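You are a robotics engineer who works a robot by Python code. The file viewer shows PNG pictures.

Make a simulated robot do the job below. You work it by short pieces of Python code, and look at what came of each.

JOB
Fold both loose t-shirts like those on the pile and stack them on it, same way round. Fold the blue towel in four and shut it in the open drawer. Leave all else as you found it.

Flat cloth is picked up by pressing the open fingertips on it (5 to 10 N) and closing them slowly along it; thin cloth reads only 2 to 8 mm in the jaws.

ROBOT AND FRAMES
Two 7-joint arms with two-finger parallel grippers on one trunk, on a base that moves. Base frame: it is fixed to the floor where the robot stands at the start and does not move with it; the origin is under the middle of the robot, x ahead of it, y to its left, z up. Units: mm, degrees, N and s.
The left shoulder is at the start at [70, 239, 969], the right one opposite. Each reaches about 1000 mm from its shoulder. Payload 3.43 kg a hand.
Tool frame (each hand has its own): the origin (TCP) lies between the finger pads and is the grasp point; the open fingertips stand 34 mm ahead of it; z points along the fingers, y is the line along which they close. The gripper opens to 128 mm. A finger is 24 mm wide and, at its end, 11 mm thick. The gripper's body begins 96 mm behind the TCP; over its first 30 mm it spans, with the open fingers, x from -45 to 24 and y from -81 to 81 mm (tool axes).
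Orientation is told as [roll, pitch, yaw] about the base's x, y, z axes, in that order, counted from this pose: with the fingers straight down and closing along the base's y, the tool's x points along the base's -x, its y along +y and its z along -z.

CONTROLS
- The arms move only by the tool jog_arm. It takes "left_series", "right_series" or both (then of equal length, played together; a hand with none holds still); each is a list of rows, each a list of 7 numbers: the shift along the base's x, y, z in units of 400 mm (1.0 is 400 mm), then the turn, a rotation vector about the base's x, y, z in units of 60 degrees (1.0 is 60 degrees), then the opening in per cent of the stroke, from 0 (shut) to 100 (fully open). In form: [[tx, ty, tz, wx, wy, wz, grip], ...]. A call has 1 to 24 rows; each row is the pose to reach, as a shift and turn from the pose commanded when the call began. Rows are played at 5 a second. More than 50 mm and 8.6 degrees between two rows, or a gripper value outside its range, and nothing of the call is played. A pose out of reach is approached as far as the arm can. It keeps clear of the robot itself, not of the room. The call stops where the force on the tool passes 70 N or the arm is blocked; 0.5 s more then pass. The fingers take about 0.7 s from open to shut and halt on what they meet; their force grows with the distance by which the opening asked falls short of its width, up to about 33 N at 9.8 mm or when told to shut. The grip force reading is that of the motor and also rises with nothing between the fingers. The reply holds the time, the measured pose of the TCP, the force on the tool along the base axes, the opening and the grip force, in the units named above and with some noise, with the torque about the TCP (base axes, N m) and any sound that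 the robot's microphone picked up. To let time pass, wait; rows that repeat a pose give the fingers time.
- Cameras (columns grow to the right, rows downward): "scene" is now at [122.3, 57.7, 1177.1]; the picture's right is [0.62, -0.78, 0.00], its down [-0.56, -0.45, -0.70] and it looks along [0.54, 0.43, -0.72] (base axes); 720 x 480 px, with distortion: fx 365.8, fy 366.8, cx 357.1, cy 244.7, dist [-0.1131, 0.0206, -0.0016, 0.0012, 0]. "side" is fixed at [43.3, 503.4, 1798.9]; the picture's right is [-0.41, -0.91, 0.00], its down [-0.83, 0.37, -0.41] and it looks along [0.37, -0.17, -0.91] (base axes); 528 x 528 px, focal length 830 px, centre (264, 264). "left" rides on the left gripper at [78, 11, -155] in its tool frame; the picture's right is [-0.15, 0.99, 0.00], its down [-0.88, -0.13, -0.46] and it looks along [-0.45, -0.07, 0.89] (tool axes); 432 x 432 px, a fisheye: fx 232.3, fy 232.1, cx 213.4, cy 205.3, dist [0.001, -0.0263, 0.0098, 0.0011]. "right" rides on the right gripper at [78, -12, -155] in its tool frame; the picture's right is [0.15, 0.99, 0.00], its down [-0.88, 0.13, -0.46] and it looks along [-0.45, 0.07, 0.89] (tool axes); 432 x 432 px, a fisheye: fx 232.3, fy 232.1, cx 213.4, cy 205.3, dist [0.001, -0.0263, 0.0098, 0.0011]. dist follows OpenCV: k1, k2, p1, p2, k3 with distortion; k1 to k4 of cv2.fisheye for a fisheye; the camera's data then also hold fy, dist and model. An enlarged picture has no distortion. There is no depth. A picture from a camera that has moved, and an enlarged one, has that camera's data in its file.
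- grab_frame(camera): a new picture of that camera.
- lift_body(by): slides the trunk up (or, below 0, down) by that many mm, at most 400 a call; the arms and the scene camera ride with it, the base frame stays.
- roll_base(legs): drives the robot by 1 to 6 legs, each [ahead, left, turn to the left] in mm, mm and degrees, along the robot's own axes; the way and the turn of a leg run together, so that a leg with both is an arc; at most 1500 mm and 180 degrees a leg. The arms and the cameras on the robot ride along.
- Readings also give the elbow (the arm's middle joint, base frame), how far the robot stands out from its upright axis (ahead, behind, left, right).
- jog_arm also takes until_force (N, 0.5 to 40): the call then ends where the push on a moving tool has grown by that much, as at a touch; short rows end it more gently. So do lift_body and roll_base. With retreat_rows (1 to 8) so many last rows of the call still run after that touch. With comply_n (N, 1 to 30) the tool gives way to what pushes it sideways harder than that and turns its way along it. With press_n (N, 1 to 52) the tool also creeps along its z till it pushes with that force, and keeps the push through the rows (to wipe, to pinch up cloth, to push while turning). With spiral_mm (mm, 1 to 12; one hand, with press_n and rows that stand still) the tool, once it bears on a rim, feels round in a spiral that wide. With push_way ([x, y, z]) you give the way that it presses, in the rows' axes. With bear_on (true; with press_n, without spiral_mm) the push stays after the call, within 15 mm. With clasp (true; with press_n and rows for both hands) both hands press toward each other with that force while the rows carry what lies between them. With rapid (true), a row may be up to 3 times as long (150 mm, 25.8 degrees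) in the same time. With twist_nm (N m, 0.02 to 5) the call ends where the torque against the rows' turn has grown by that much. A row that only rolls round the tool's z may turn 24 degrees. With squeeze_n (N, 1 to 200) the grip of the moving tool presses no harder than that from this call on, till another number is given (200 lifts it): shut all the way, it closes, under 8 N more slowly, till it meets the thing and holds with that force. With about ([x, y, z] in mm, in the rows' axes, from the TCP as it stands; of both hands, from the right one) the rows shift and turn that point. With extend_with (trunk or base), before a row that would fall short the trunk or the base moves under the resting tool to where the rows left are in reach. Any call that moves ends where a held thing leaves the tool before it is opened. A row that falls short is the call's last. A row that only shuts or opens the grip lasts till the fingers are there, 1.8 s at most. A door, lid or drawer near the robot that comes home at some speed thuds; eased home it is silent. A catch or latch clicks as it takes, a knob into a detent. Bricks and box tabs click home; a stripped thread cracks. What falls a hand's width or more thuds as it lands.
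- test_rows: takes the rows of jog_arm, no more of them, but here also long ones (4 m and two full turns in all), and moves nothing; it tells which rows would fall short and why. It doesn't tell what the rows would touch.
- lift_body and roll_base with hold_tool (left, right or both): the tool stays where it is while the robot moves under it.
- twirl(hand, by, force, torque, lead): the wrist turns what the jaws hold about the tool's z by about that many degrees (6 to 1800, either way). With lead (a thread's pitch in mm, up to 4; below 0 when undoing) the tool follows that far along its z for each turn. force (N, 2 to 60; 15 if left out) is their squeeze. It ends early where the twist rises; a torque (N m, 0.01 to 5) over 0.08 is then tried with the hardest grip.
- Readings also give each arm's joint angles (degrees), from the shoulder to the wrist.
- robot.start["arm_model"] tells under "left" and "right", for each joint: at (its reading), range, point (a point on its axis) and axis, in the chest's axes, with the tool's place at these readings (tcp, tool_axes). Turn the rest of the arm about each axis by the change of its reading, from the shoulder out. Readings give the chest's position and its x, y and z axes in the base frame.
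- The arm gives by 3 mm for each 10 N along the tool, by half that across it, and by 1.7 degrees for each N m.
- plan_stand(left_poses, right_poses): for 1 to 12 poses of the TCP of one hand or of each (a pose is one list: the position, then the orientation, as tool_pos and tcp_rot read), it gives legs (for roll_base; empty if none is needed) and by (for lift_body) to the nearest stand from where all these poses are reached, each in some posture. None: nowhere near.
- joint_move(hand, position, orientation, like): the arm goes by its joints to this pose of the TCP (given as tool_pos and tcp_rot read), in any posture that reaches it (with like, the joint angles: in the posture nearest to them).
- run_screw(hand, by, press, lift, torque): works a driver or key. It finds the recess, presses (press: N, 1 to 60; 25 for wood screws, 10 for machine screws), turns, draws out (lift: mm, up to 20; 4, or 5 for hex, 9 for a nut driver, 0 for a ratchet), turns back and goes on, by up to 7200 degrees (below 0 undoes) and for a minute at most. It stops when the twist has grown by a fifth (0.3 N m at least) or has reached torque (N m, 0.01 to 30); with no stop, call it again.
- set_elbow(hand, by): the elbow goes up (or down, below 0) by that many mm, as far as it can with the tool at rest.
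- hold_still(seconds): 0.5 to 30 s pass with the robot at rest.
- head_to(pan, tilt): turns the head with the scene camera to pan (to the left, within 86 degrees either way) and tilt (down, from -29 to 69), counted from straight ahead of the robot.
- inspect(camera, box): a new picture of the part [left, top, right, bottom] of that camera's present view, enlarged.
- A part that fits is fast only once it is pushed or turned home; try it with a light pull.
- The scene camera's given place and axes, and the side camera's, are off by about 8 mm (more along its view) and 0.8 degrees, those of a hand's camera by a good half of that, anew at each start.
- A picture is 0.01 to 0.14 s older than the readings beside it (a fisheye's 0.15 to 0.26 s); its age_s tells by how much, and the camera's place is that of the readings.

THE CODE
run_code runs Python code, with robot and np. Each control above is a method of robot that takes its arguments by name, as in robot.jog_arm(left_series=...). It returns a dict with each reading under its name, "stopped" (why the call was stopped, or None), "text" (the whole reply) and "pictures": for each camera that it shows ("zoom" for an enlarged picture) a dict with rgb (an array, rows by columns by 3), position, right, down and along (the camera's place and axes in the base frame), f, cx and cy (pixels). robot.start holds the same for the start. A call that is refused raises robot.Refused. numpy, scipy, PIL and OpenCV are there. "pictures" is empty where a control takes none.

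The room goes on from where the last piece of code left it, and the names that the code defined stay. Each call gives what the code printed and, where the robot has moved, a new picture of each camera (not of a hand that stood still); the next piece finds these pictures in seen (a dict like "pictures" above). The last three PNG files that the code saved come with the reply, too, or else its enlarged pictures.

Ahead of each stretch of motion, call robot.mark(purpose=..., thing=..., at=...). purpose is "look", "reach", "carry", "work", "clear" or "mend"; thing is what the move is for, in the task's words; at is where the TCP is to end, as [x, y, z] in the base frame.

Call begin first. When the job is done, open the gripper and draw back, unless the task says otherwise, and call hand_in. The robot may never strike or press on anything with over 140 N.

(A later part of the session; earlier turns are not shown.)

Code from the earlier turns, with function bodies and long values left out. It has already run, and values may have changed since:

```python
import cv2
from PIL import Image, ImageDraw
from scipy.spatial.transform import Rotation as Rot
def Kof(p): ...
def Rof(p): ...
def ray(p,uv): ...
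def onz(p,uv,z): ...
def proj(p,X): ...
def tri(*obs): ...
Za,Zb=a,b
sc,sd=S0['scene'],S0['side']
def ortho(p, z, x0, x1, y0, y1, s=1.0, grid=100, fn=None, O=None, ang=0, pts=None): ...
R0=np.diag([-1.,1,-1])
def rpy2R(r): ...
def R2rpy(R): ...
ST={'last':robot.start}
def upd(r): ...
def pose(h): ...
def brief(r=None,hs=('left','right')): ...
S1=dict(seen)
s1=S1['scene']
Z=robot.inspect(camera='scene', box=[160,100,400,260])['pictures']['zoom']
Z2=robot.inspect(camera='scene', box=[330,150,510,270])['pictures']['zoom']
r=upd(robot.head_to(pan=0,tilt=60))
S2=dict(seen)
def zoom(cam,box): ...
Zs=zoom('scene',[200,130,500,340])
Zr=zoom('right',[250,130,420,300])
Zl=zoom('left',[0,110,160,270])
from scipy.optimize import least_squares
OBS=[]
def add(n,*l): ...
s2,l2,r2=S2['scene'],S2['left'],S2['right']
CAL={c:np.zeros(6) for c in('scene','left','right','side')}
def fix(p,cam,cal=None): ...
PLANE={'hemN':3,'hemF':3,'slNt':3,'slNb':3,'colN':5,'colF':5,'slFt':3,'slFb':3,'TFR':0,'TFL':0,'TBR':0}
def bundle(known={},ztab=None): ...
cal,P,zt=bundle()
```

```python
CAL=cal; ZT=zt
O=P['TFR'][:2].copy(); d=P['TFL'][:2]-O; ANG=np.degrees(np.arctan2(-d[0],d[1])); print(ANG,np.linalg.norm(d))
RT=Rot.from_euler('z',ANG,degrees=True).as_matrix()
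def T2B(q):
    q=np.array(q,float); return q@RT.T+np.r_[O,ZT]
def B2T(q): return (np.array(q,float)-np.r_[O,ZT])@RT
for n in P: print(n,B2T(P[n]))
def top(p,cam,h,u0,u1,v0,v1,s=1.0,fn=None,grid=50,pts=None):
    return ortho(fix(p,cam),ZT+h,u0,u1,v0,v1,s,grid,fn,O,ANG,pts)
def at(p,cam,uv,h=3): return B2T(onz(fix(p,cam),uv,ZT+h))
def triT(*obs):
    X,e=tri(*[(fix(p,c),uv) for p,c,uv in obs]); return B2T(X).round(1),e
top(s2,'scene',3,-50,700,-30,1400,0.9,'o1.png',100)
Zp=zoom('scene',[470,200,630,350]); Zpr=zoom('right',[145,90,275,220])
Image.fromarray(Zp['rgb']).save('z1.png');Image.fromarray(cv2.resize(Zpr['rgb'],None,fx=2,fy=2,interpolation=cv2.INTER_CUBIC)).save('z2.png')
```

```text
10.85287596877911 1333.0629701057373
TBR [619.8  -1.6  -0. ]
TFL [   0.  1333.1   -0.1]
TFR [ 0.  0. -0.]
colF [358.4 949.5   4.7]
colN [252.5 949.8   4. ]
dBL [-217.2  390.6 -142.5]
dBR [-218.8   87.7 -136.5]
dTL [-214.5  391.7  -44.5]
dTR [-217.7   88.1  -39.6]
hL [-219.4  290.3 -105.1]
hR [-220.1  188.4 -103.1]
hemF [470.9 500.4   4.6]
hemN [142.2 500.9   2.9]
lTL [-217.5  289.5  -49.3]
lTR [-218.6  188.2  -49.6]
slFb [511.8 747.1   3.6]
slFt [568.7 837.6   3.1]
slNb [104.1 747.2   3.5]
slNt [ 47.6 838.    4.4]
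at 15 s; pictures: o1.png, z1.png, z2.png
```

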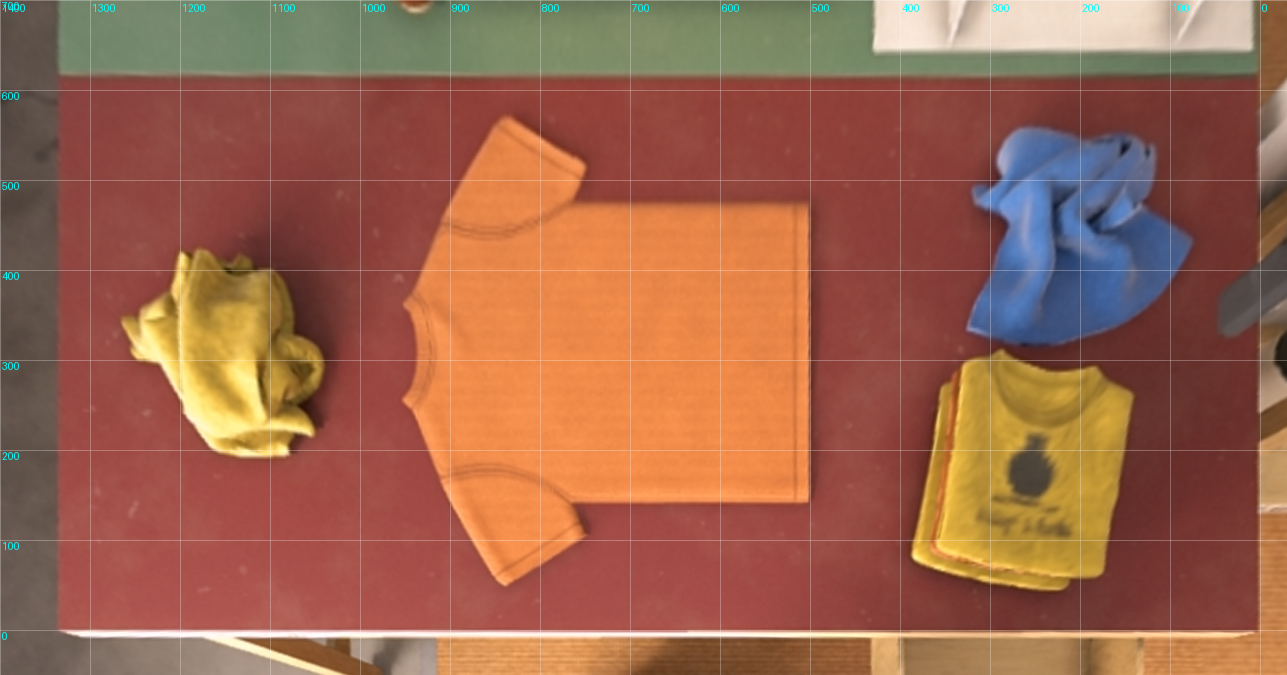

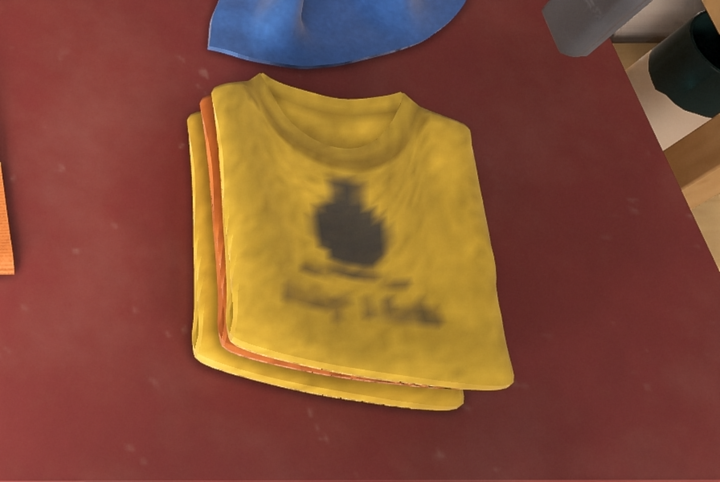

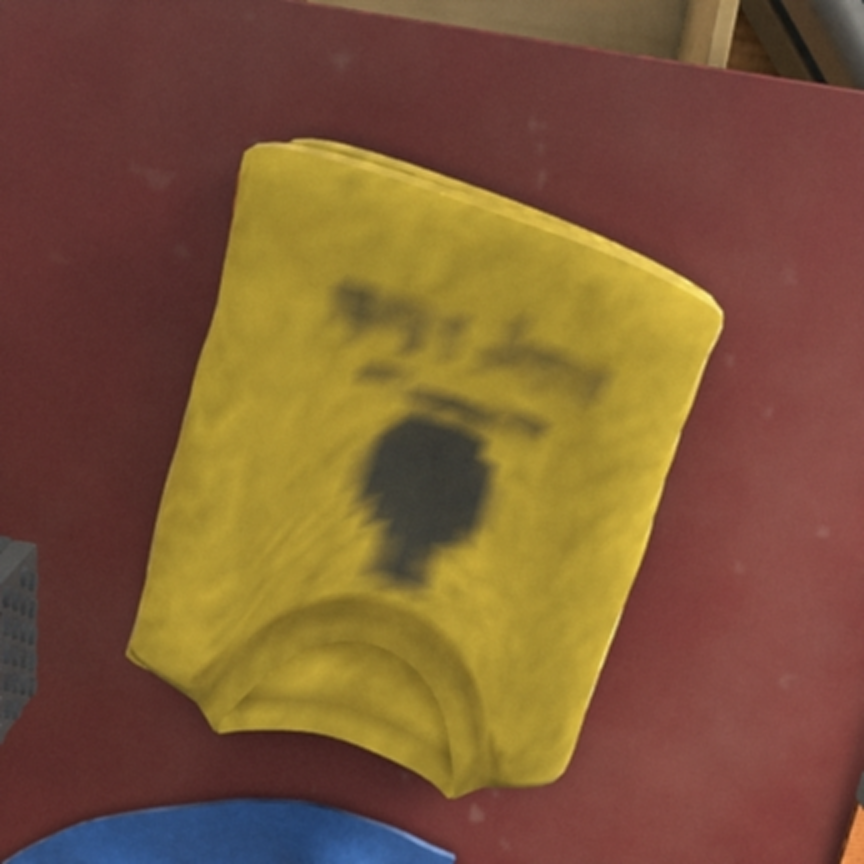

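```python
Zs0=None
for n,a_,b_ in [('collarL',(261,73),(453,797)),('collarR',(403,92),(219,732)),('shR',(470,129),(127,654)),('shL',(213,88),(562,780)),('botR',(513,385),(246,148)),('botL',(229,337),(721,312)),('print',(350,232),(425,480))]:
    print(n,triT((Zp,'scene',a_),(Zpr,'right',np.array(b_)/2)))
print(at(Zp,'scene',[(194,355),(462,405),(188,118)],10))
# pile side view from the first stand
Image.fromarray(cv2.resize(Z2['rgb'][150:480,30:440],None,fx=2,fy=2,interpolation=cv2.INTER_CUBIC)).save('z1.png')
Zy=zoom('scene',[110,170,230,280]); Zyl=zoom('left',[120,140,220,240])
Image.fromarray(Zy['rgb']).save('z2.png');Image.fromarray(cv2.resize(Zyl['rgb'],None,fx=1.6,fy=1.6,interpolation=cv2.INTER_CUBIC)).save('z3.png')
print(B2T(ST['last']['chest position']))
```

```text
collarL (array([276.9, 315.1,  53.3]), [0.3, 0.3])
collarR (array([259. , 218.5,  56.2]), [0.0, 0.0])
shR (array([228.8, 181.1,  57.3]), [1.2, 1.2])
shL (array([259.2, 356.8,  61.2]), [0.3, 0.3])
botR (array([ 45.2, 213.2,  55.5]), [0.7, 0.7])
botL (array([ 75.9, 381.4,  52.4]), [1.2, 1.2])
print (array([147.9, 286.5,  56.5]), [0.9, 0.9])
[[ 79.4 388.6  10. ]
 [ 44.9 218.7  10. ]
 [264.9 355.6  10. ]]
[-279.1  687.7  543.7]
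at 15 s; pictures: z1.png, z2.png, z3.png
```

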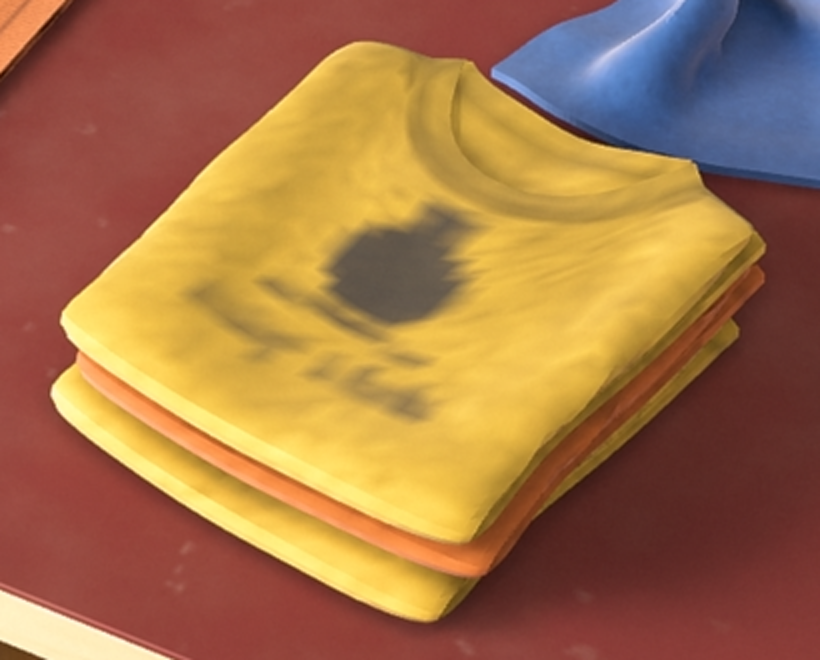

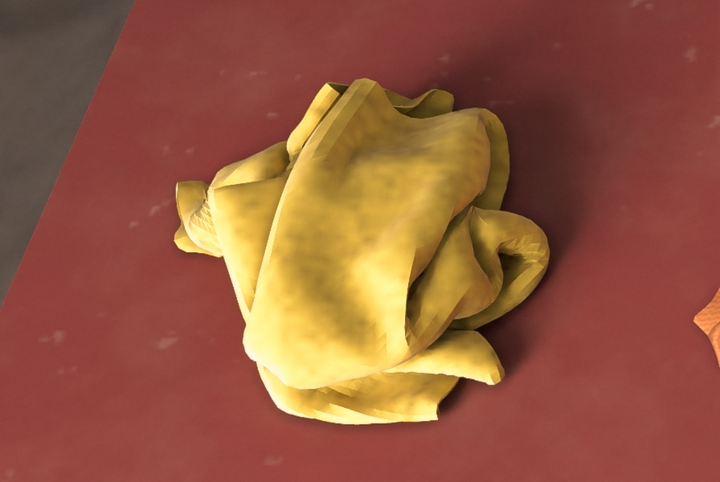

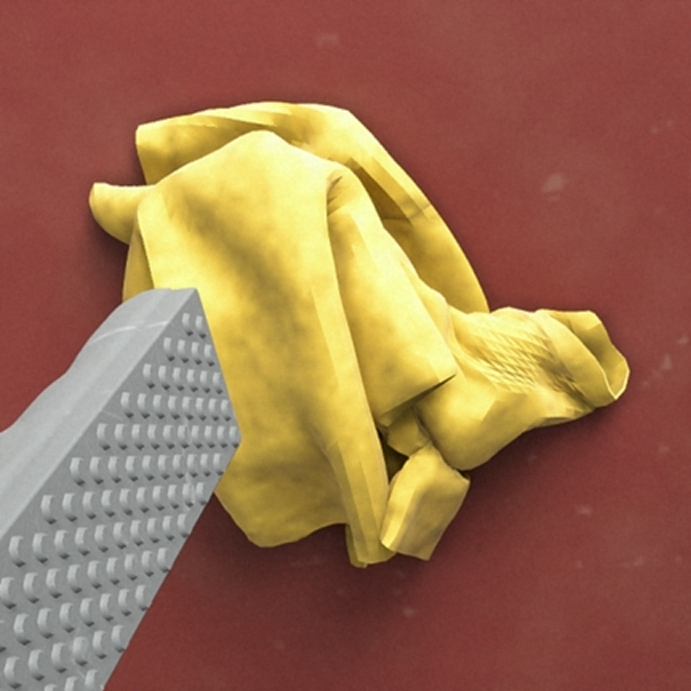

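```python
from scipy.interpolate import PchipInterpolator
TIP=34.
YAW={'left':0.,'right':0.}; GRIP={'left':128.,'right':128.}
def tv(a,t): # tilt vector: fingers point toward table direction a by t degrees
    a=np.radians(a); return np.array([np.sin(a),-np.cos(a)])*t
def W(u,v,h,yaw,g,a=0,t=0): return np.r_[u,v,h,yaw,tv(a,t),g].astype(float)
def w2pose(w):
    Rt=Rot.from_rotvec(np.radians([w[4],w[5],0])).as_matrix()@Rot.from_euler('z',w[3],degrees=True).as_matrix()@R0
    R=RT@Rt; return T2B(w[:3])-TIP*R[:,2],R
def pose2w(p,R,yaw0,g):
    Rt=RT.T@R; z=Rt[:,2]; ax=np.cross([0,0,-1.],z); s=np.linalg.norm(ax); t=np.arctan2(s,-z[2])
    rv=ax/s*t if s>1e-9 else np.zeros(3)
    M=Rot.from_rotvec(-rv).as_matrix()@Rt@R0.T; y=np.degrees(np.arctan2(M[1,0],M[0,0])); y=yaw0+(y-yaw0+180)%360-180
    return np.r_[B2T(p+TIP*R[:,2]),y,np.degrees(rv[:2]),g]
CMD={'left':None,'right':None}
def cmdpose(h):
    p,R=pose(h)
    if CMD[h] is not None and np.linalg.norm(CMD[h][0]-p)<2.0 and Rot.from_matrix(CMD[h][1]@R.T).magnitude()<np.radians(1): return CMD[h]
    F=np.array(ST['last'][h+'_wrist_force'],float); fz=-F@R[:,2]
    if fz>3: p=p+R[:,2]*0.3*fz
    return p,R
def cur(h): return pose2w(*cmdpose(h),YAW[h],GRIP[h])
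def meas(h): return pose2w(*pose(h),YAW[h],ST['last'][h+'_grip_width'])
def torows(ws,p0,R0_):
    out=[]
    for w in ws:
        p,R=w2pose(w); out.append([*((p-p0)/400),*(np.degrees(Rot.from_matrix(R@R0_.T).as_rotvec())/60),float(np.clip(w[6]/1.28,0,100))])
    return [[float(x) for x in r_] for r_ in out]
def seglen(a,b,step,astep):
    (p,R),(q,S)=w2pose(a),w2pose(b)
    ang=np.sqrt((a[3]-b[3])**2+np.sum((a[4:6]-b[4:6])**2))
    return max(np.linalg.norm(p-q)/step,np.linalg.norm(a[:3]-b[:3])/step,ang/astep,abs(a[6]-b[6])/40,0.3)
def plan(L=None,R=None,step=40,astep=7.5,n=None,ease=0.2):
    P_={h:np.array([cur(h)]+list(x)) for h,x in(('left',L),('right',R)) if x is not None}
    m=len(next(iter(P_.values()))); assert all(len(x)==m for x in P_.values())
    t=np.r_[0,np.cumsum([max(seglen(x[i],x[i+1],step,astep) for x in P_.values()) for i in range(m-1)])]
    f={h:PchipInterpolator(t,x) for h,x in P_.items()}
    n=n or max(2,int(np.ceil(t[-1]*(1+ease))))
    while True:
        s=(np.arange(n)+.5)/n; e=max(min(ease,3./n),1e-6); vel=np.minimum(1,np.minimum(s,1-s)/e+.15); s=np.cumsum(vel)/vel.sum()*t[-1]
        out={h:f[h](s) for h in f}; ok=True
        for h in out:
            ps=[cmdpose(h)]+[w2pose(w) for w in out[h]]
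            for (p,A),(q,B) in zip(ps,ps[1:]):
                if np.linalg.norm(p-q)>48.5 or np.degrees(Rot.from_matrix(A@B.T).magnitude())>8.4: ok=False
        if ok: return out
        n+=1
def play(tr,**kw):
    n=len(next(iter(tr.values()))); k=int(np.ceil(n/24)); idx=np.array_split(np.arange(n),k)
    for ii in idx:
        a={h+'_series':torows(tr[h][ii],*cmdpose(h)) for h in tr}
        r=upd(robot.jog_arm(**a,**kw))
        for h in tr:
            w=tr[h][ii[-1]]; YAW[h]=w[3]; GRIP[h]=w[6]
            CMD[h]=None if (r['stopped'] or 'press_n' in kw or 'comply_n' in kw) else w2pose(w)
        if r['stopped']: print('STOPPED',r['stopped']); break
        if 'short' in r['text']: print([l for l in r['text'].split('\n') if 'short' in l])
    return r
def mark(purpose,thing,w): robot.mark(purpose=purpose,thing=thing,at=[round(float(x),1) for x in w2pose(w)[0]])
def go(purpose,thing,L=None,R=None,step=40,astep=7.5,n=None,ease=.2,**kw):
    mark(purpose,thing,(R if R is not None else L)[-1])
    return play(plan(L,R,step,astep,n,ease),**kw)
def test(L=None,R=None):
    a={h+'_series':torows(x,*cmdpose(h)) for h,x in(('left',L),('right',R)) if x is not None}
    try: print('TEST:',robot.test_rows(**a)['text'])
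    except robot.Refused as e: print('TEST refused',e)
def show(hs=('left','right')):
    r=ST['last']
    for h in hs: print(h,meas(h),'F',np.array(r[h+'_wrist_force'])@RT,'gf',r[h+'_gripper_force'],'q',np.round(r[h+'_joint angles']).astype(int),'elb',B2T(r[h+'_elbow']).round())
    print('t',r['t'],'chest',B2T(r['chest position']))
    for l in r['text'].split('\n'):
        if any(k in l for k in('sound','thud','click','heard')): print(l)
show()
# as if the base stood 80 mm nearer
d=80
test(L=[W(400-d,1050,250,-60,80),W(530-d,800,60,-122,50),W(530-d,800,3,-122,50),W(400-d,800,120,-90,0,0,22),W(265-d,800,15,-58,0,32,45)],
     R=[W(300-d,450,250,-45,80),W(450-d,520,60,-90,50),W(450-d,520,3,-90,50),W(395-d,520,60,-90,0,0,22),W(330-d,520,15,-90,0,0,45)])
```

```text
left [ 142.7 1293.1  408.    -0.1   -0.1    0.1  128. ] F [ 0.2  0.4 -1.1] gf 0.2 q [  7 107  -3 104 107 -90  13] elb [-195. 1337.  665.]
right [ 97.  286.1 360.9  -0.1  -0.1   0.1 128. ] F [ 0.   0.1 -0.1] gf 0.1 q [  87   80  -69  136  -77  103 -123] elb [-111.   30.  546.]
t 14.9 chest [-279.1  687.7  543.7]
TEST: left hand would fall short: row 2, 3, 4, 5 (row 2: joint 1, 2 at its end (1 is at the shoulder); short by 243.0 mm and 44.0 degrees; another posture of the arm reaches the last pose; with extend_with the robot looks for a place from which the rows are in reach)
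right hand would fall short: row 5 (row 5: joint 5 at its end (1 is at the shoulder); short by 36.0 mm and 9.0 degrees; another posture of the arm reaches the last pose; with extend_with the robot looks for a place from which the rows are in reach)
at 15 s; pictures: scene, side
```

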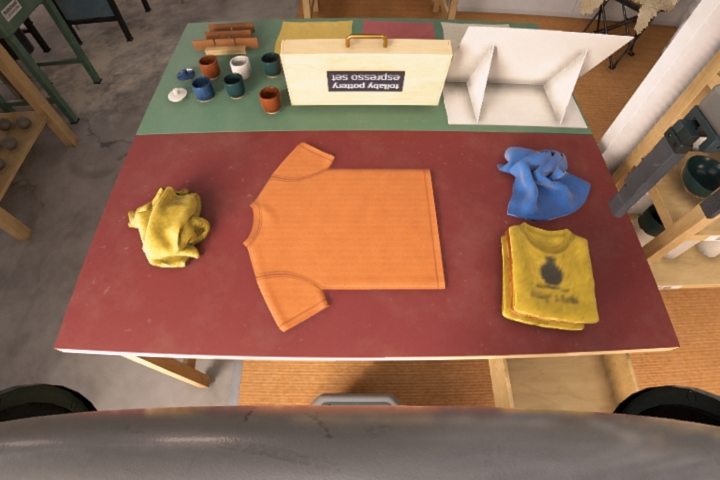

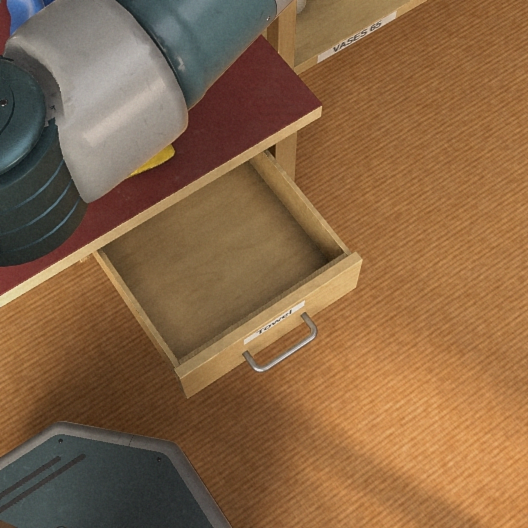

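```python
AM=robot.start['arm_model']
def fk(h,q,chest=None,allp=False):
    m=AM[h]; R=np.eye(3); t=np.zeros(3); pts=[];axs=[]
    for i in range(7):
        a=np.array(m['axis'][i]);a=a/np.linalg.norm(a);p=np.array(m['point'][i])
        pts.append(R@p+t);axs.append(R@a)
        Ri=Rot.from_rotvec(a*np.radians(q[i]-m['at'][i])).as_matrix()
        t=R@(p-Ri@p)+t; R=R@Ri
    p=R@np.array(m['tcp'])+t; Rr=R@np.array(m['tool_axes']).T
    cp,cR=chest if chest is not None else chestnow()
    if allp: return cR@p+cp,cR@Rr,np.array(pts)@cR.T+cp,np.array(axs)@cR.T
    return cR@p+cp,cR@Rr
def chestnow(shift=(0,0,0)):
    r=ST['last']; return np.array(r['chest position'])+RT@np.array(shift,float),np.array(r['chest axes']).T
def ik(h,w,q0,chest=None,it=60,center=0.0):
    pt,Rt=w2pose(w); q=np.array(q0,float); rg=np.array(AM[h]['range'])
    for _ in range(it):
        p,R,pts,ax=fk(h,q,chest,True)
        e=np.r_[(pt-p)/300,Rot.from_matrix(Rt@R.T).as_rotvec()]
        J=np.r_[np.cross(ax,p-pts).T/300,ax.T]
        Jp=J.T@np.linalg.inv(J@J.T+1e-3*np.eye(6)); dq=Jp@e
        if center:
            x=(q-rg.mean(1))/(np.ptp(rg,axis=1)/2); dq+=(np.eye(7)-np.linalg.pinv(J)@J)@(-center*x**5)
        dq=np.degrees(dq); dq*=min(1,15/max(abs(dq).max(),1e-9)); q=np.clip(q+dq,rg[:,0]+2,rg[:,1]-2)
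    p,R,pts,ax=fk(h,q,chest,True)
    return q,np.linalg.norm(pt-p),np.degrees(Rot.from_matrix(Rt@R.T).magnitude()),B2T(pts[3])
def track(h,ws,q0,chest=None,sub=8,center=0.05,verbose=True):
    q=np.array(q0,float); prev=ws[0]
    for w in ws:
        for s in np.linspace(0,1,sub+1)[1:]: q,ep,er,el=ik(h,prev+(w-prev)*s,q,chest,8,center)
        prev=w
        if verbose: print(h[0],w[:6].round(),'q',q.round().astype(int),'err %.0f %.0f'%(ep,er),'elb',el.round())
    return q
for h in('left','right'): print(fk(h,ST['last'][h+'_joint angles'])[0],ST['last'][h+'_tool_pos'])
ch=chestnow((80,0,0))
seqL=[W(530,800,60,-122,50),W(530,800,3,-122,50),W(400,800,120,-90,0,0,22),W(265,800,15,-58,0,32,45),W(150,800,80,-58,0),W(85,800,3,-58,0),W(220,800,120,-90,0,180,15),W(350,800,15,-122,0,148,30),W(375,920,5,-180,0),W(375,520,15,-180,0),W(250,350,80,-100,0)]
seqR=[W(450,520,60,-90,50),W(450,520,3,-90,50),W(395,520,60,-90,0,0,22),W(330,520,15,-90,0,0,45),W(200,520,80,-90,0),W(155,520,3,-90,0),W(220,520,60,-90,0,180,15),W(285,520,15,-90,0,180,30),W(240,920,5,0,0),W(240,520,15,0,0),W(230,200,80,80,0)]
for h,seq,q0s in(('left',seqL,[[70,30,-60,70,90,-70,-90],[70,30,-60,70,-90,70,90]]),('right',seqR,[[70,30,-60,70,90,-70,90],[70,30,-60,70,-90,70,-90]])):
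    for q0 in q0s:
        q=ik(h,seq[0],q0,ch,100)[0]; track(h,seq,q,ch); print()
```

```text
[ 563.7 1444.4 1220.3] [565.7, 1446.7, 1221.6]
[ 708.1  447.  1171.2] [710.4, 449.1, 1174.5]
l [ 530.  800.   60. -122.    0.   -0.] q [ 70  14 -84  57  73 -80 -79] err 0 0 elb [ 266. 1000.  397.]
l [ 530.  800.    3. -122.    0.   -0.] q [ 66  11 -84  49  71 -75 -83] err 0 0 elb [259. 977. 369.]
l [400. 800. 120. -90.   0. -22.] q [ 65  32 -86 114  45 -86  -9] err 0 0 elb [ 213. 1127.  383.]
l [265. 800.  15. -58.  24. -38.] q [  50   17 -107  116   11 -113   43] err 19 5 elb [ 183. 1022.  264.]
l [150. 800.  80. -58.   0.  -0.] q [ 63  33 -98 135  58 -90  45] err 0 0 elb [ 201. 1134.  367.]
l [ 85. 800.   3. -58.   0.  -0.] q [  53   32 -107  134   43  -88   50] err 0 0 elb [ 167. 1126.  307.]
l [220. 800. 120. -90.   0.  15.] q [ 75  33 -98 116  87 -83  -7] err 0 0 elb [ 233. 1128.  440.]
l [ 350.  800.   15. -122.   16.   25.] q [  70   10 -104   62   92  -94  -68] err 0 0 elb [269. 965. 390.]
l [ 375.  920.    5. -180.    0.   -0.] q [  69   39 -100   94   71  -69 -120] err 0 0 elb [ 193. 1172.  408.]
l [ 375.  520.   15. -180.    0.   -0.] q [  66  -10  -95   60   70  -78 -107] err 0 0 elb [248. 822. 368.]
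l [ 250.  350.   80. -100.    0.   -0.] q [ 63 -21 -89  56  63 -88 -15] err 111 8 elb [215. 741. 366.]

l [ 530.  800.   60. -122.    0.   -0.] q [  72   15  -89   57 -102   77  101] err 0 0 elb [ 271. 1001.  411.]
l [ 530.  800.    3. -122.    0.   -0.] q [  69   11  -93   49 -101   71   98] err 0 0 elb [266. 978. 386.]
l [400. 800. 120. -90.   0. -22.] q [  63   32  -82  114 -136   88  169] err 0 0 elb [ 208. 1126.  371.]
l [265. 800.  15. -58.  24. -38.] q [  26   23  -81  126 -162  113  170] err 128 48 elb [  54. 1060.  178.]
l [150. 800.  80. -58.   0.  -0.] q [  15   14  -40  138 -152  113  170] err 101 27 elb [   4. 1009.  142.]
l [ 85. 800.   3. -58.   0.  -0.] q [   0   17  -42  135 -162  113  170] err 38 11 elb [-110. 1033.  125.]
l [220. 800. 120. -90.   0.  15.] q [  50   29  -65  116 -105  110  169] err 0 0 elb [ 174. 1108.  301.]
l [ 350.  800.   15. -122.   16.   25.] q [ 68  10 -99  61 -92  97 112] err 0 0 elb [263. 968. 377.]
l [ 375.  920.    5. -180.    0.   -0.] q [  69   39 -101   94 -109   68   60] err 0 0 elb [ 195. 1172.  411.]
l [ 375.  520.   15. -180.    0.   -0.] q [  68  -10  -98   60 -107   75   73] err 0 0 elb [252. 821. 379.]
l [ 250.  350.   80. -100.    0.   -0.] q [  65  -21  -92   56 -114   86  166] err 110 8 elb [219. 741. 375.]

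r [450. 520.  60. -90.   0.  -0.] q [ 63  28 -78  82  67 -86 142] err 0 0 elb [222. 273. 369.]
r [450. 520.   3. -90.   0.  -0.] q [ 58  26 -77  76  63 -82 139] err 0 0 elb [212. 288. 336.]
r [395. 520.  60. -90.   0. -22.] q [ 43  35 -65 112  34 -89 154] err 0 0 elb [131. 225. 281.]
r [330. 520.  15. -90.   0. -45.] q [  5  28 -44 122 -11 -75 142] err 0 0 elb [-77. 265. 154.]
r [200. 520.  80. -90.   0.  -0.] q [  30   33  -52  130   49 -113  160] err 8 2 elb [ 72. 232. 228.]
r [155. 520.   3. -90.   0.  -0.] q [  21   36  -57  129   38 -106  159] err 0 0 elb [ 15. 220. 205.]
r [220. 520.  60. -90.   0.  15.] q [  42   34  -62  113   68 -107  159] err 0 0 elb [126. 228. 274.]
r [285. 520.  15. -90.   0.  30.] q [ 57  28 -82  81  86 -97 142] err 0 0 elb [202. 275. 331.]
r [240. 920.   5.   0.   0.  -0.] q [  62  -15 -100   72   64  -81   92] err 0 0 elb [222. 589. 343.]
r [240. 520.  15.   0.   0.  -0.] q [  64   39 -101  118   58  -77   84] err 0 0 elb [181. 200. 377.]
r [230. 200.  80.  80.   0.  -0.] q [ 70  79 -99 114  74 -66 -41] err 0 0 elb [-25.  32. 495.]

r [450. 520.  60. -90.   0.  -0.] q [  70   29  -90   82 -106   79  -35] err 0 0 elb [236. 269. 406.]
r [450. 520.   3. -90.   0.  -0.] q [  68   26  -94   76 -107   72  -37] err 0 0 elb [236. 284. 387.]
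r [395. 520.  60. -90.   0. -22.] q [  68   38  -98  112 -138   74   -6] err 0 0 elb [197. 208. 399.]
r [330. 520.  15. -90.   0. -45.] q [  66   34 -124  124 -162   84   28] err 75 18 elb [197. 228. 370.]
r [200. 520.  80. -90.   0.  -0.] q [  74   40 -107  130 -118   78    5] err 0 0 elb [199. 193. 436.]
r [155. 520.   3. -90.   0.  -0.] q [  60   40 -106  129 -131   79    6] err 0 0 elb [162. 192. 357.]
r [220. 520.  60. -90.   0.  15.] q [  69   38  -98  113 -100   81  -14] err 0 0 elb [198. 206. 405.]
r [285. 520.  15. -90.   0.  30.] q [ 67  28 -99  81 -83  86 -38] err 0 0 elb [229. 275. 383.]
r [240. 920.   5.   0.   0.  -0.] q [  67  -16 -106   72 -109   75  -86] err 0 0 elb [234. 596. 373.]
r [240. 520.  15.   0.   0.  -0.] q [  71   38 -110  118 -120   71  -92] err 0 0 elb [202. 208. 410.]
r [230. 200.  80.  80.   0.  -0.] q [  99   75 -134  114 -104   57 -170] err 2 48 elb [  2.  38. 538.]
at 15 s; pictures: none, as the robot has not moved
```

```python
def jm(purpose,thing,h,w,like):
    p,R=w2pose(w); mark(purpose,thing,w)
    r=upd(robot.joint_move(hand=h,position=[float(x) for x in p],orientation=[float(x) for x in R2rpy(R)],like=[float(x) for x in like]))
    YAW[h]=w[3]; CMD[h]=None
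    if r['stopped']: print('STOPPED',r['stopped'])
    return r
def roll(purpose,thing,leg,h='right',**kw):
    p=pose(h)[0]+RT@np.array([leg[0],leg[1],0.]); robot.mark(purpose=purpose,thing=thing,at=[float(x) for x in p.round(1)])
    r=upd(robot.roll_base(legs=[list(map(float,leg))],**kw)); CMD['left']=CMD['right']=None
    if r['stopped']: print('STOPPED',r['stopped'])
    return r
roll('reach','orange t-shirt',[75,0,0])
wl=W(490,850,130,-122,128); wr=W(430,490,150,90,128)
ql=ik('left',wl,[72,20,-88,70,75,-80,-75])[0]; qr=ik('right',wr,[70,30,-88,85,72,-80,-35])[0]; print(ql,qr)
jm('reach','orange t-shirt','left',wl,ql); jm('reach','orange t-shirt','right',wr,qr); show()
```

```text
[ 75.2  26.  -86.1  75.3  78.  -84.  -72.5] [ 75.1  35.  -85.4  91.9  77.7 -86.5 -33.2]
left [ 489.9  850.7  129.6 -122.2    0.     0.2  128. ] F [ 0.1 -0.2 -0.2] gf 0.1 q [ 74  26 -84  77  76 -85 -72] elb [ 246. 1088.  433.]
right [430.  490.1 149.5  89.8  -0.1   0.  128. ] F [ 0.2 -0.   0.2] gf 0.1 q [ 74  36 -84  94  76 -87 -32] elb [217. 224. 441.]
t 27.6 chest [-200.3  686.8  544.2]
at 28 s; pictures: scene, right, left, side
```

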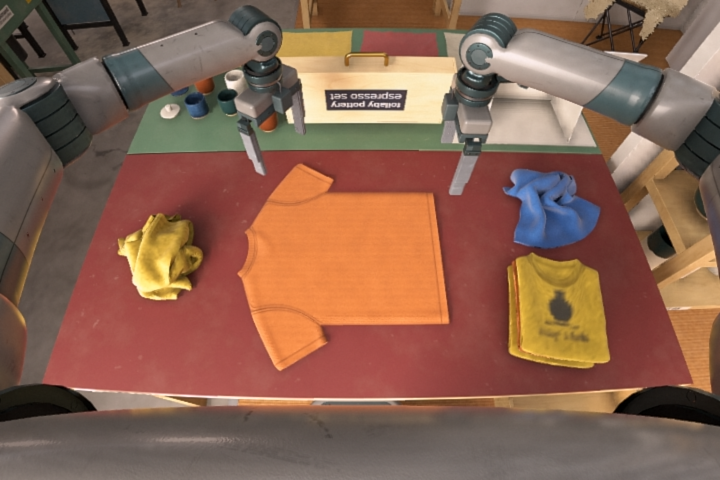

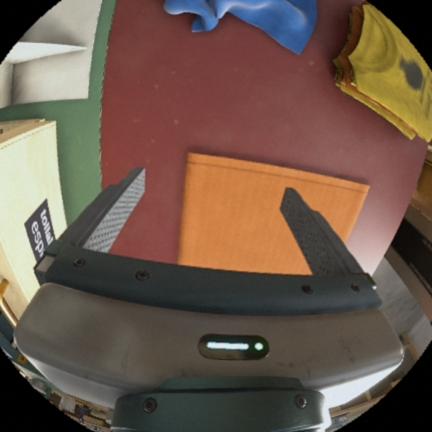

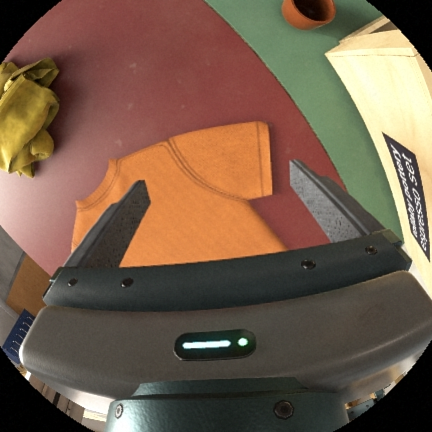

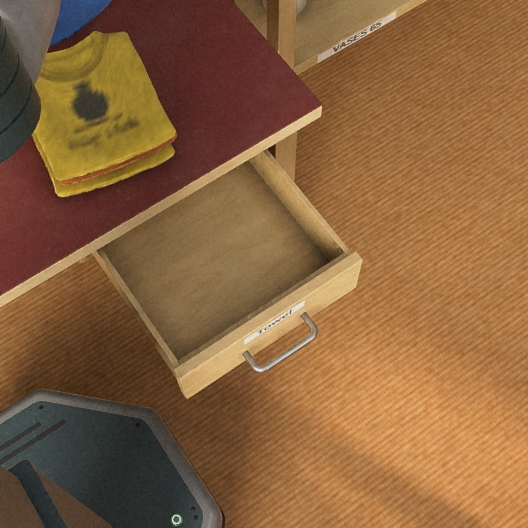

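```python
S3=dict(seen)
Al=zoom('left',[160,95,300,235]); Ar=zoom('right',[170,120,390,260]); As=zoom('scene',[200,140,500,380])
def tipcorners(h,g=None):
    p,R=pose(h); g=ST['last'][h+'_grip_width'] if g is None else g
    return np.array([p+R@np.array([sx*12,sy*(g/2+o),TIP]) for sy in(-1,1) for o in(0,11) for sx in(-1,1)])
def draw(p,cam,X,fn,s=1):
    I=Image.fromarray(p['rgb']).resize((int(p['rgb'].shape[1]*s),int(p['rgb'].shape[0]*s)),Image.BICUBIC);D=ImageDraw.Draw(I)
    for u,v in (proj(fix(p,cam),X)+.5)*s-.5: D.ellipse([u-2,v-2,u+2,v+2],outline=(0,255,0))
    I.save(fn)
X=np.r_[[P[n] for n in P],tipcorners('left'),tipcorners('right')]
draw(Al,'left',X,'z1.png',1.5);draw(Ar,'right',X,'z2.png',1.5);draw(As,'scene',X,'z3.png',1.5)
```

```text
at 28 s; pictures: z1.png, z2.png, z3.png
```

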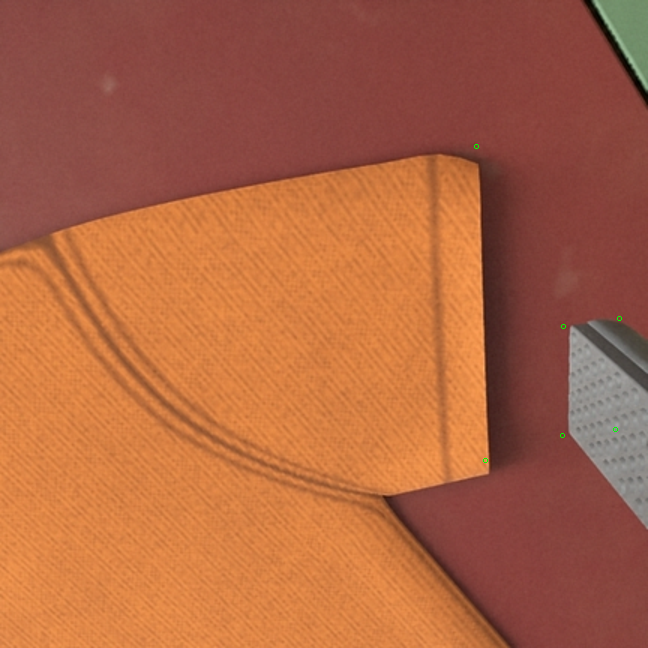

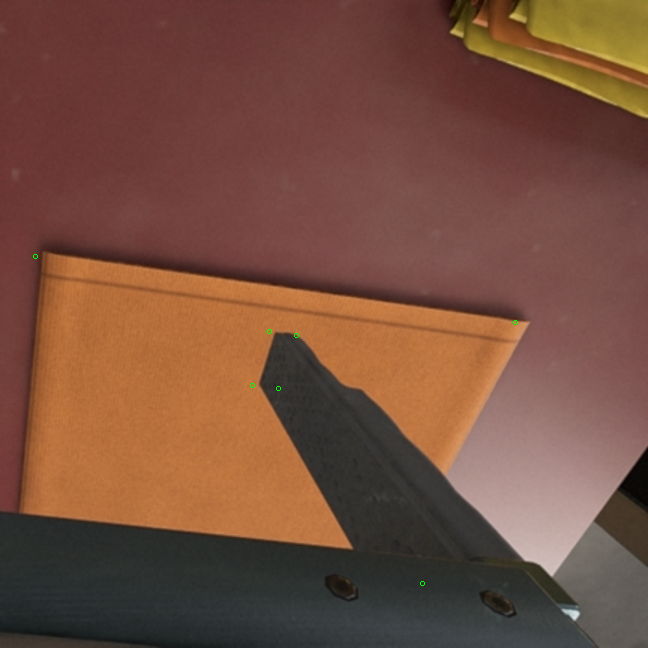

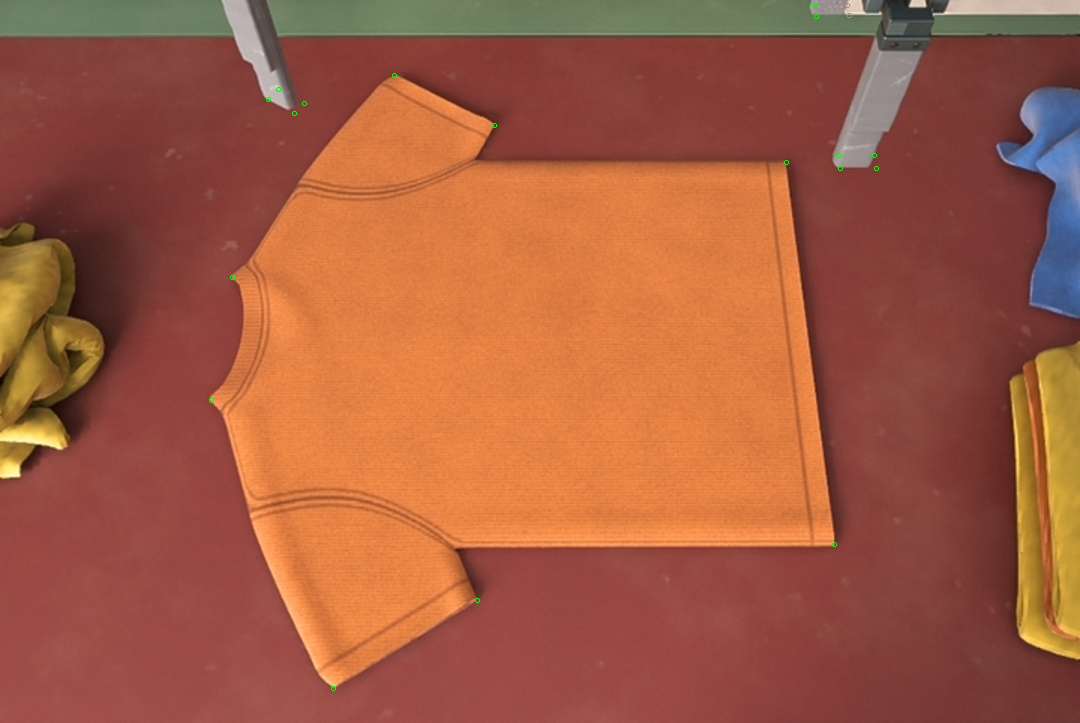

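```python
def px(u,v,s=1.5): return ((u+.5)/s-.5,(v+.5)/s-.5)
add('hemF',('right',Ar,px(44,252),1),('scene',As,px(787,163),1))
add('hemN',('right',Ar,px(529,322),1),('scene',As,px(834,545),1))
add('slFb',('left',Al,px(489,473),2),('scene',As,px(494,125),1.5))
add('slFc',('left',Al,px(479,164),1.5),('scene',As,px(401,76),2))
add('armF',('left',Al,px(386,495),1.5),('scene',As,px(477,160),1.5),('scene',Zs,(316,93),1.5))
add('colF',('scene',As,px(233,277),1),('left',S3['left'],(111,160),1.5)); add('colN',('scene',As,px(211,399),1),('left',S3['left'],(76,201),1.5))
add('slNt',('scene',As,px(333,687),1.5)); add('slNb',('scene',As,px(477,600),1.5))
def tp(h,x,y): 
    p,R=pose(h); return p+R@np.array([x,y,TIP])
KN={'lf1':tp('left',0,64),'rf1':tp('right',0,64),'lf2':tp('left',0,-64),'rf2':tp('right',0,-64),'rf3':tp('right',0,75)}
add('lf1',('left',Al,px(569.5,377),3)); add('rf1',('right',Ar,px(268,357),2)); add('rf3',('scene',As,px(854,167),1.5))
add('lf2',('left',S3['left'],(147,193),1.5)); add('rf2',('right',S3['right'],(144,180),1.5))
PLANE.update(armF=3,slFc=4)
cal,P,zt=bundle(KN)
with np.printoptions(precision=2): print(cal)
CAL=cal
for n in P: print(n,B2T(P[n]))
```

```text
ztab 778.9912207974972 rms 0.5232708687934482
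  big dTL left [-1.5  2.2]
{'scene': array([0.46, 0.03, 0.03, 1.45, 3.23, 0.96]), 'left': array([ 0.27,  0.25,  0.2 , -1.73,  2.61,  2.8 ]), 'right': array([-0.49, -0.33, -0.26, -2.11, -0.27, -1.49]), 'side': array([-0.31,  0.63, -0.13, -2.01, -0.11, -3.16])}
TBR [619.5  -4.1  -0.6]
TFL [  -1.8 1330.8   -0.7]
TFR [ 0.1 -3.8 -0.6]
armF [474.4 758.1   1.1]
colF [357.5 946.7   3. ]
colN [251.4 946.9   2.9]
dBL [-217.4  386.5 -142.9]
dBR [-218.9   83.6 -136.4]
dTL [-214.6  387.9  -45.2]
dTR [-217.7   84.2  -39.8]
hL [-219.4  286.3 -105.6]
hR [-220.   184.4 -103.5]
hemF [468.4 497.1   4.9]
hemN [139.9 497.9   4.6]
lTL [-217.5  285.6  -50. ]
lTR [-218.5  184.3  -50.2]
slFb [508.8 743.7   4.6]
slFc [565.3 832.9   3.1]
slFt [567.2 835.    2.5]
slNb [102.6 743.5   3. ]
slNt [ 46.1 834.6   3.7]
lf1 [544.  816.7 129.4]
rf1 [366.  490.3 149.5]
lf2 [435.7 884.8 129.8]
rf2 [494.  489.9 149.5]
rf3 [355.  490.3 149.5]
at 28 s; pictures: none, as the robot has not moved
```

```python
def press(thing,hs,N=7,n=6):
    mark('reach',thing,cur(hs[-1]))
    return play({h:np.array([cur(h)]*n) for h in hs},press_n=N)
def close(thing,shift,N=7,n=6,hold=2):
    # shift: {hand:(du,dv)} made while the fingers shut
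    tr={}
    for h,d in shift.items():
        w=cur(h); g0=w[6]; L=[]
        k=min(n,int(g0//4.5))
        for i in range(n+hold):
            s=min(1,(i+1)/k); x=w.copy(); x[6]=g0*(1-s); ss=min(1,s*g0/max(g0-6,1)); x[0]+=d[0]*ss; x[1]+=d[1]*ss; L.append(x)
        tr[h]=np.array(L)
    mark('reach',thing,L[-1])
    return play(tr,press_n=N)
nin=np.array([-0.845,0.535]); c=np.array([546.5,803.4])+nin*(6+19)
go('reach','orange t-shirt',L=[W(*c,40,-122.3,50),W(*c,14,-122.3,38)],R=[W(469-5-18,513,40,90,50),W(469-5-18,513,12,90,36)],step=25)
show()
press('orange t-shirt',('left','right')); show(); print(ST['last']['text'][:600])
```

```text
left [ 525.2  816.    14.  -122.2   -0.1   -0.1   37.8] F [ 0.2  0.6 -0.7] gf 0.0 q [ 67  15 -85  54  72 -76 -82] elb [ 253. 1004.  375.]
right [446.3 513.   12.1  90.1  -0.1  -0.1  36. ] F [-0.3 -0.   0.5] gf 0.1 q [ 64  28 -86  79  68 -77 -38] elb [218. 275. 368.]
t 30.5 chest [-200.   686.7  544.2]
left [ 526.   815.6    2.9 -122.2   -0.1   -0.3   37.8] F [0.7 0.1 7.4] gf 0.0 q [ 66  14 -85  52  71 -74 -83] elb [251. 996. 369.]
right [446.4 512.7   2.8  90.1  -0.1  -0.2  35.8] F [0.4 0.1 5.8] gf 0.0 q [ 63  28 -86  77  68 -76 -39] elb [216. 278. 363.]
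t 31.9 chest [-201.7  686.8  544.5]
t: 31.9
left_tool_pos: [1031.8, 1049.8, 816.5]
left_tcp_rot: [0.3, 0.1, -111.3]
left_wrist_force: [0.7, 0.2, 7.4]
left_mean force: [0.29, 0.35, 1.13]
left_moment: [0.06, 0.04, 0.02]
left_grip_width: 37.8
left_gripper_force: 0.0
left_joint angles: [65.7, 13.7, -84.8, 51.5, 71.4, -74.5, -82.9]
left_elbow: [728.0, 1175.0, 1149.0]
right_tool_pos: [1010.7, 737.4, 816.4]
right_tcp_rot: [-0.2, 0.1, 101.0]
right_wrist_force: [0.4, 0.2, 5.8]
right_mean force: [0.1, -0.02, 1.58]
right_moment: [-0.04, 0.08, 0.0]
right_grip_width: 35.8
right_gripper_force: 0.0
right_joint angles: [63.1, 27.5, -86.5, 77.1,
at 32 s; pictures: scene, right, left, side
```

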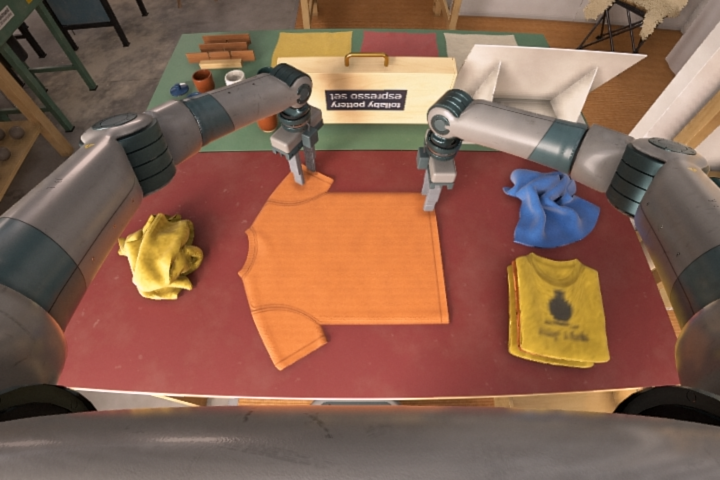

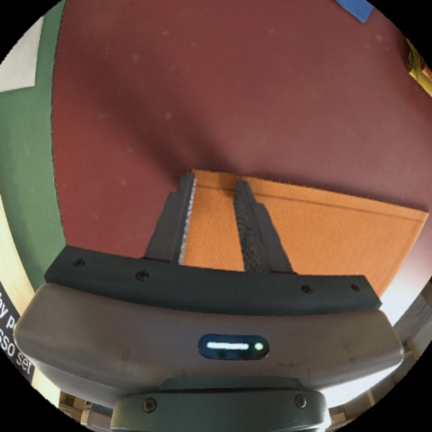

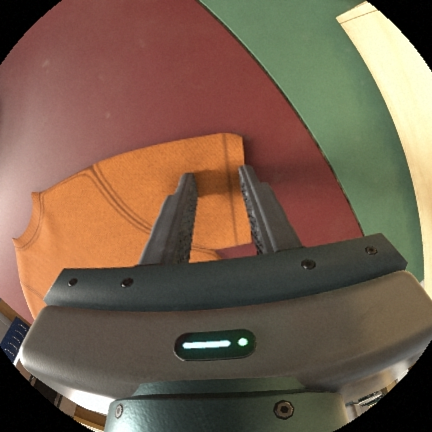

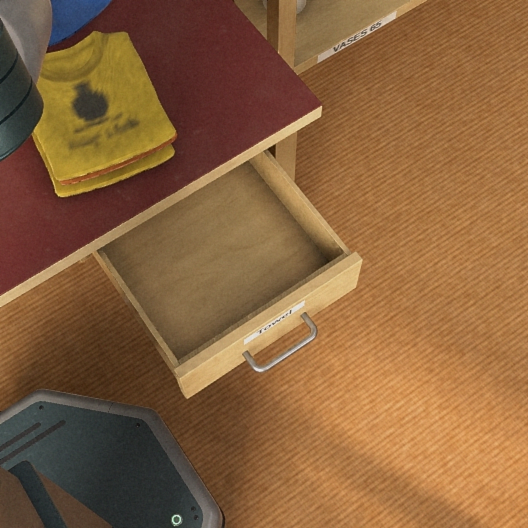

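```python
close('orange t-shirt',{'left':nin*10,'right':(-10,0)}); show()
def handz(fn='z1.png',box=(130,110,300,280)):
    a=zoom('left',box)['rgb'];b=zoom('right',box)['rgb']
    Image.fromarray(np.concatenate([a,b],1)).resize((1296,648),Image.BICUBIC).save(fn)
handz()
```

```text
left [ 519.   819.7    3.  -122.4   -0.4   -0.4    3.5] F [ 2.  -0.8  7.5] gf 27.5 q [ 65  15 -85  55  71 -75 -82] elb [ 248. 1009.  367.]
right [437.3 513.1   2.8  90.1   0.   -0.2   3.8] F [2.  0.  6.9] gf 33.2 q [ 63  28 -86  80  68 -76 -37] elb [213. 272. 362.]
t 33.8 chest [-201.5  686.5  544.2]
at 34 s; pictures: scene, right, left, side, z1.png
```

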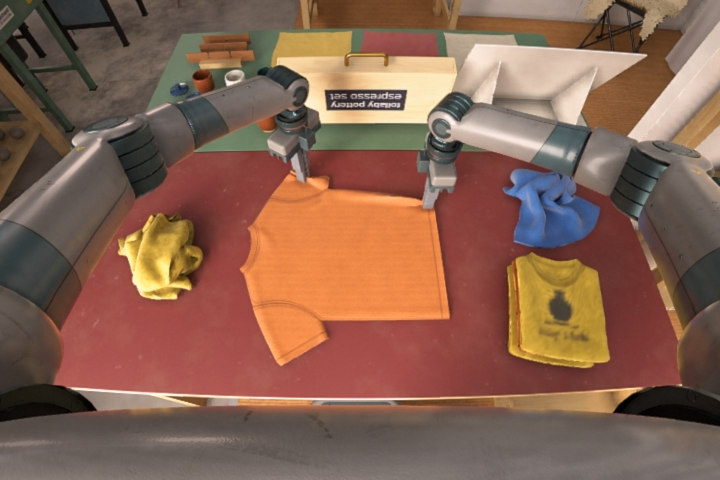

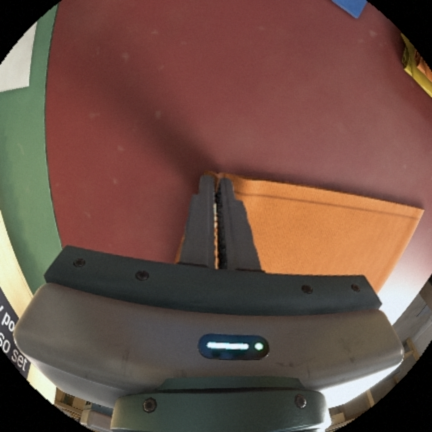

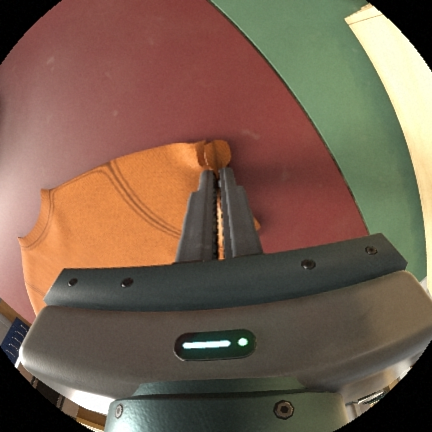

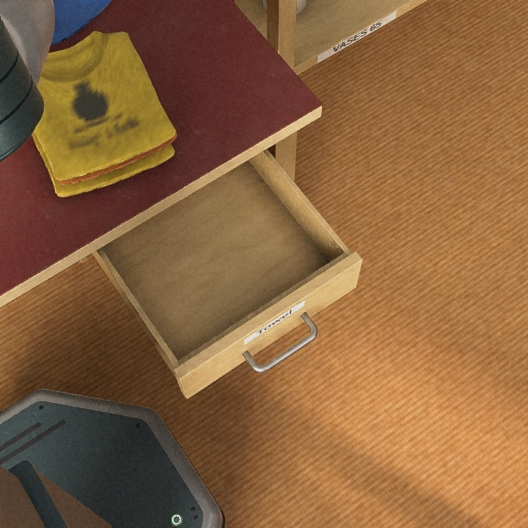

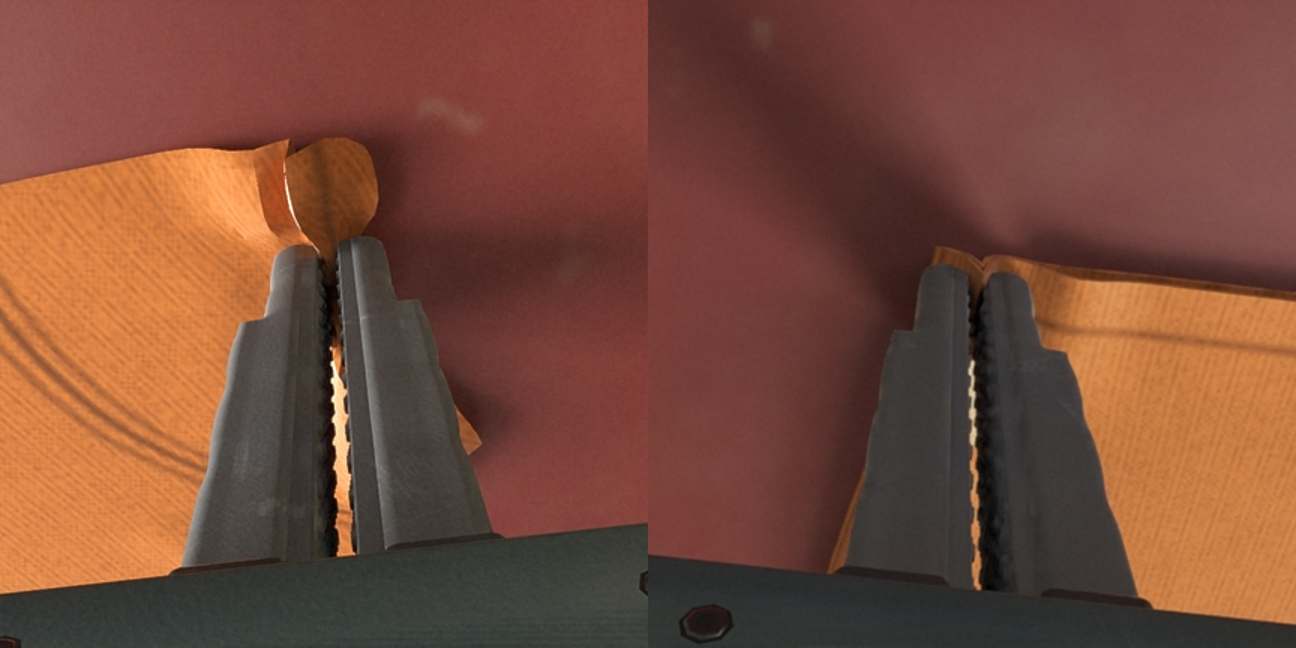

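```python
Lw=[W(502,820,42,-118,0,-28,4),W(445,820,92,-103,0,-13,14),W(375,821,103,-85,0,5,24),W(312,822,68,-68,0,22,34),W(286,822,22,-58,0,32,38)]
Rw=[W(428,513,22,90,0,0,4),W(408,513,42,90,0,0,14),W(385,513,50,90,0,0,24),W(367,513,40,90,0,0,34),W(361,513,22,90,0,0,40)]
test(Lw,Rw)
go('work','orange t-shirt',L=Lw,R=Rw,step=32,astep=7); show()
def look(fn='o1.png',box=(190,130,510,400),ext=(0,620,420,1040),h=3,s=1.5,grid=50,pts=None):
    z=zoom('scene',box); top(z,'scene',h,*ext,s,fn,grid,pts); return z
z=zoom('scene',[200,150,500,380])
```

```text
TEST: every row is in reach
left [283.4 823.3  19.9 -57.8  20.1 -31.5   3.5] F [-0.9  0.5  0.1] gf 27.5 q [  44   24  -92  118   11 -112   29] elb [ 141. 1074.  247.]
right [359.5 512.2  20.5  90.1   0.1 -39.8   3.8] F [-1.8  1.8  1.6] gf 33.1 q [ 48  41 -94 119   6 -77   2] elb [120. 191. 310.]
t 37.9 chest [-202.3  686.4  543.7]
at 38 s; pictures: scene, right, left, side, 044_zoom.png
```

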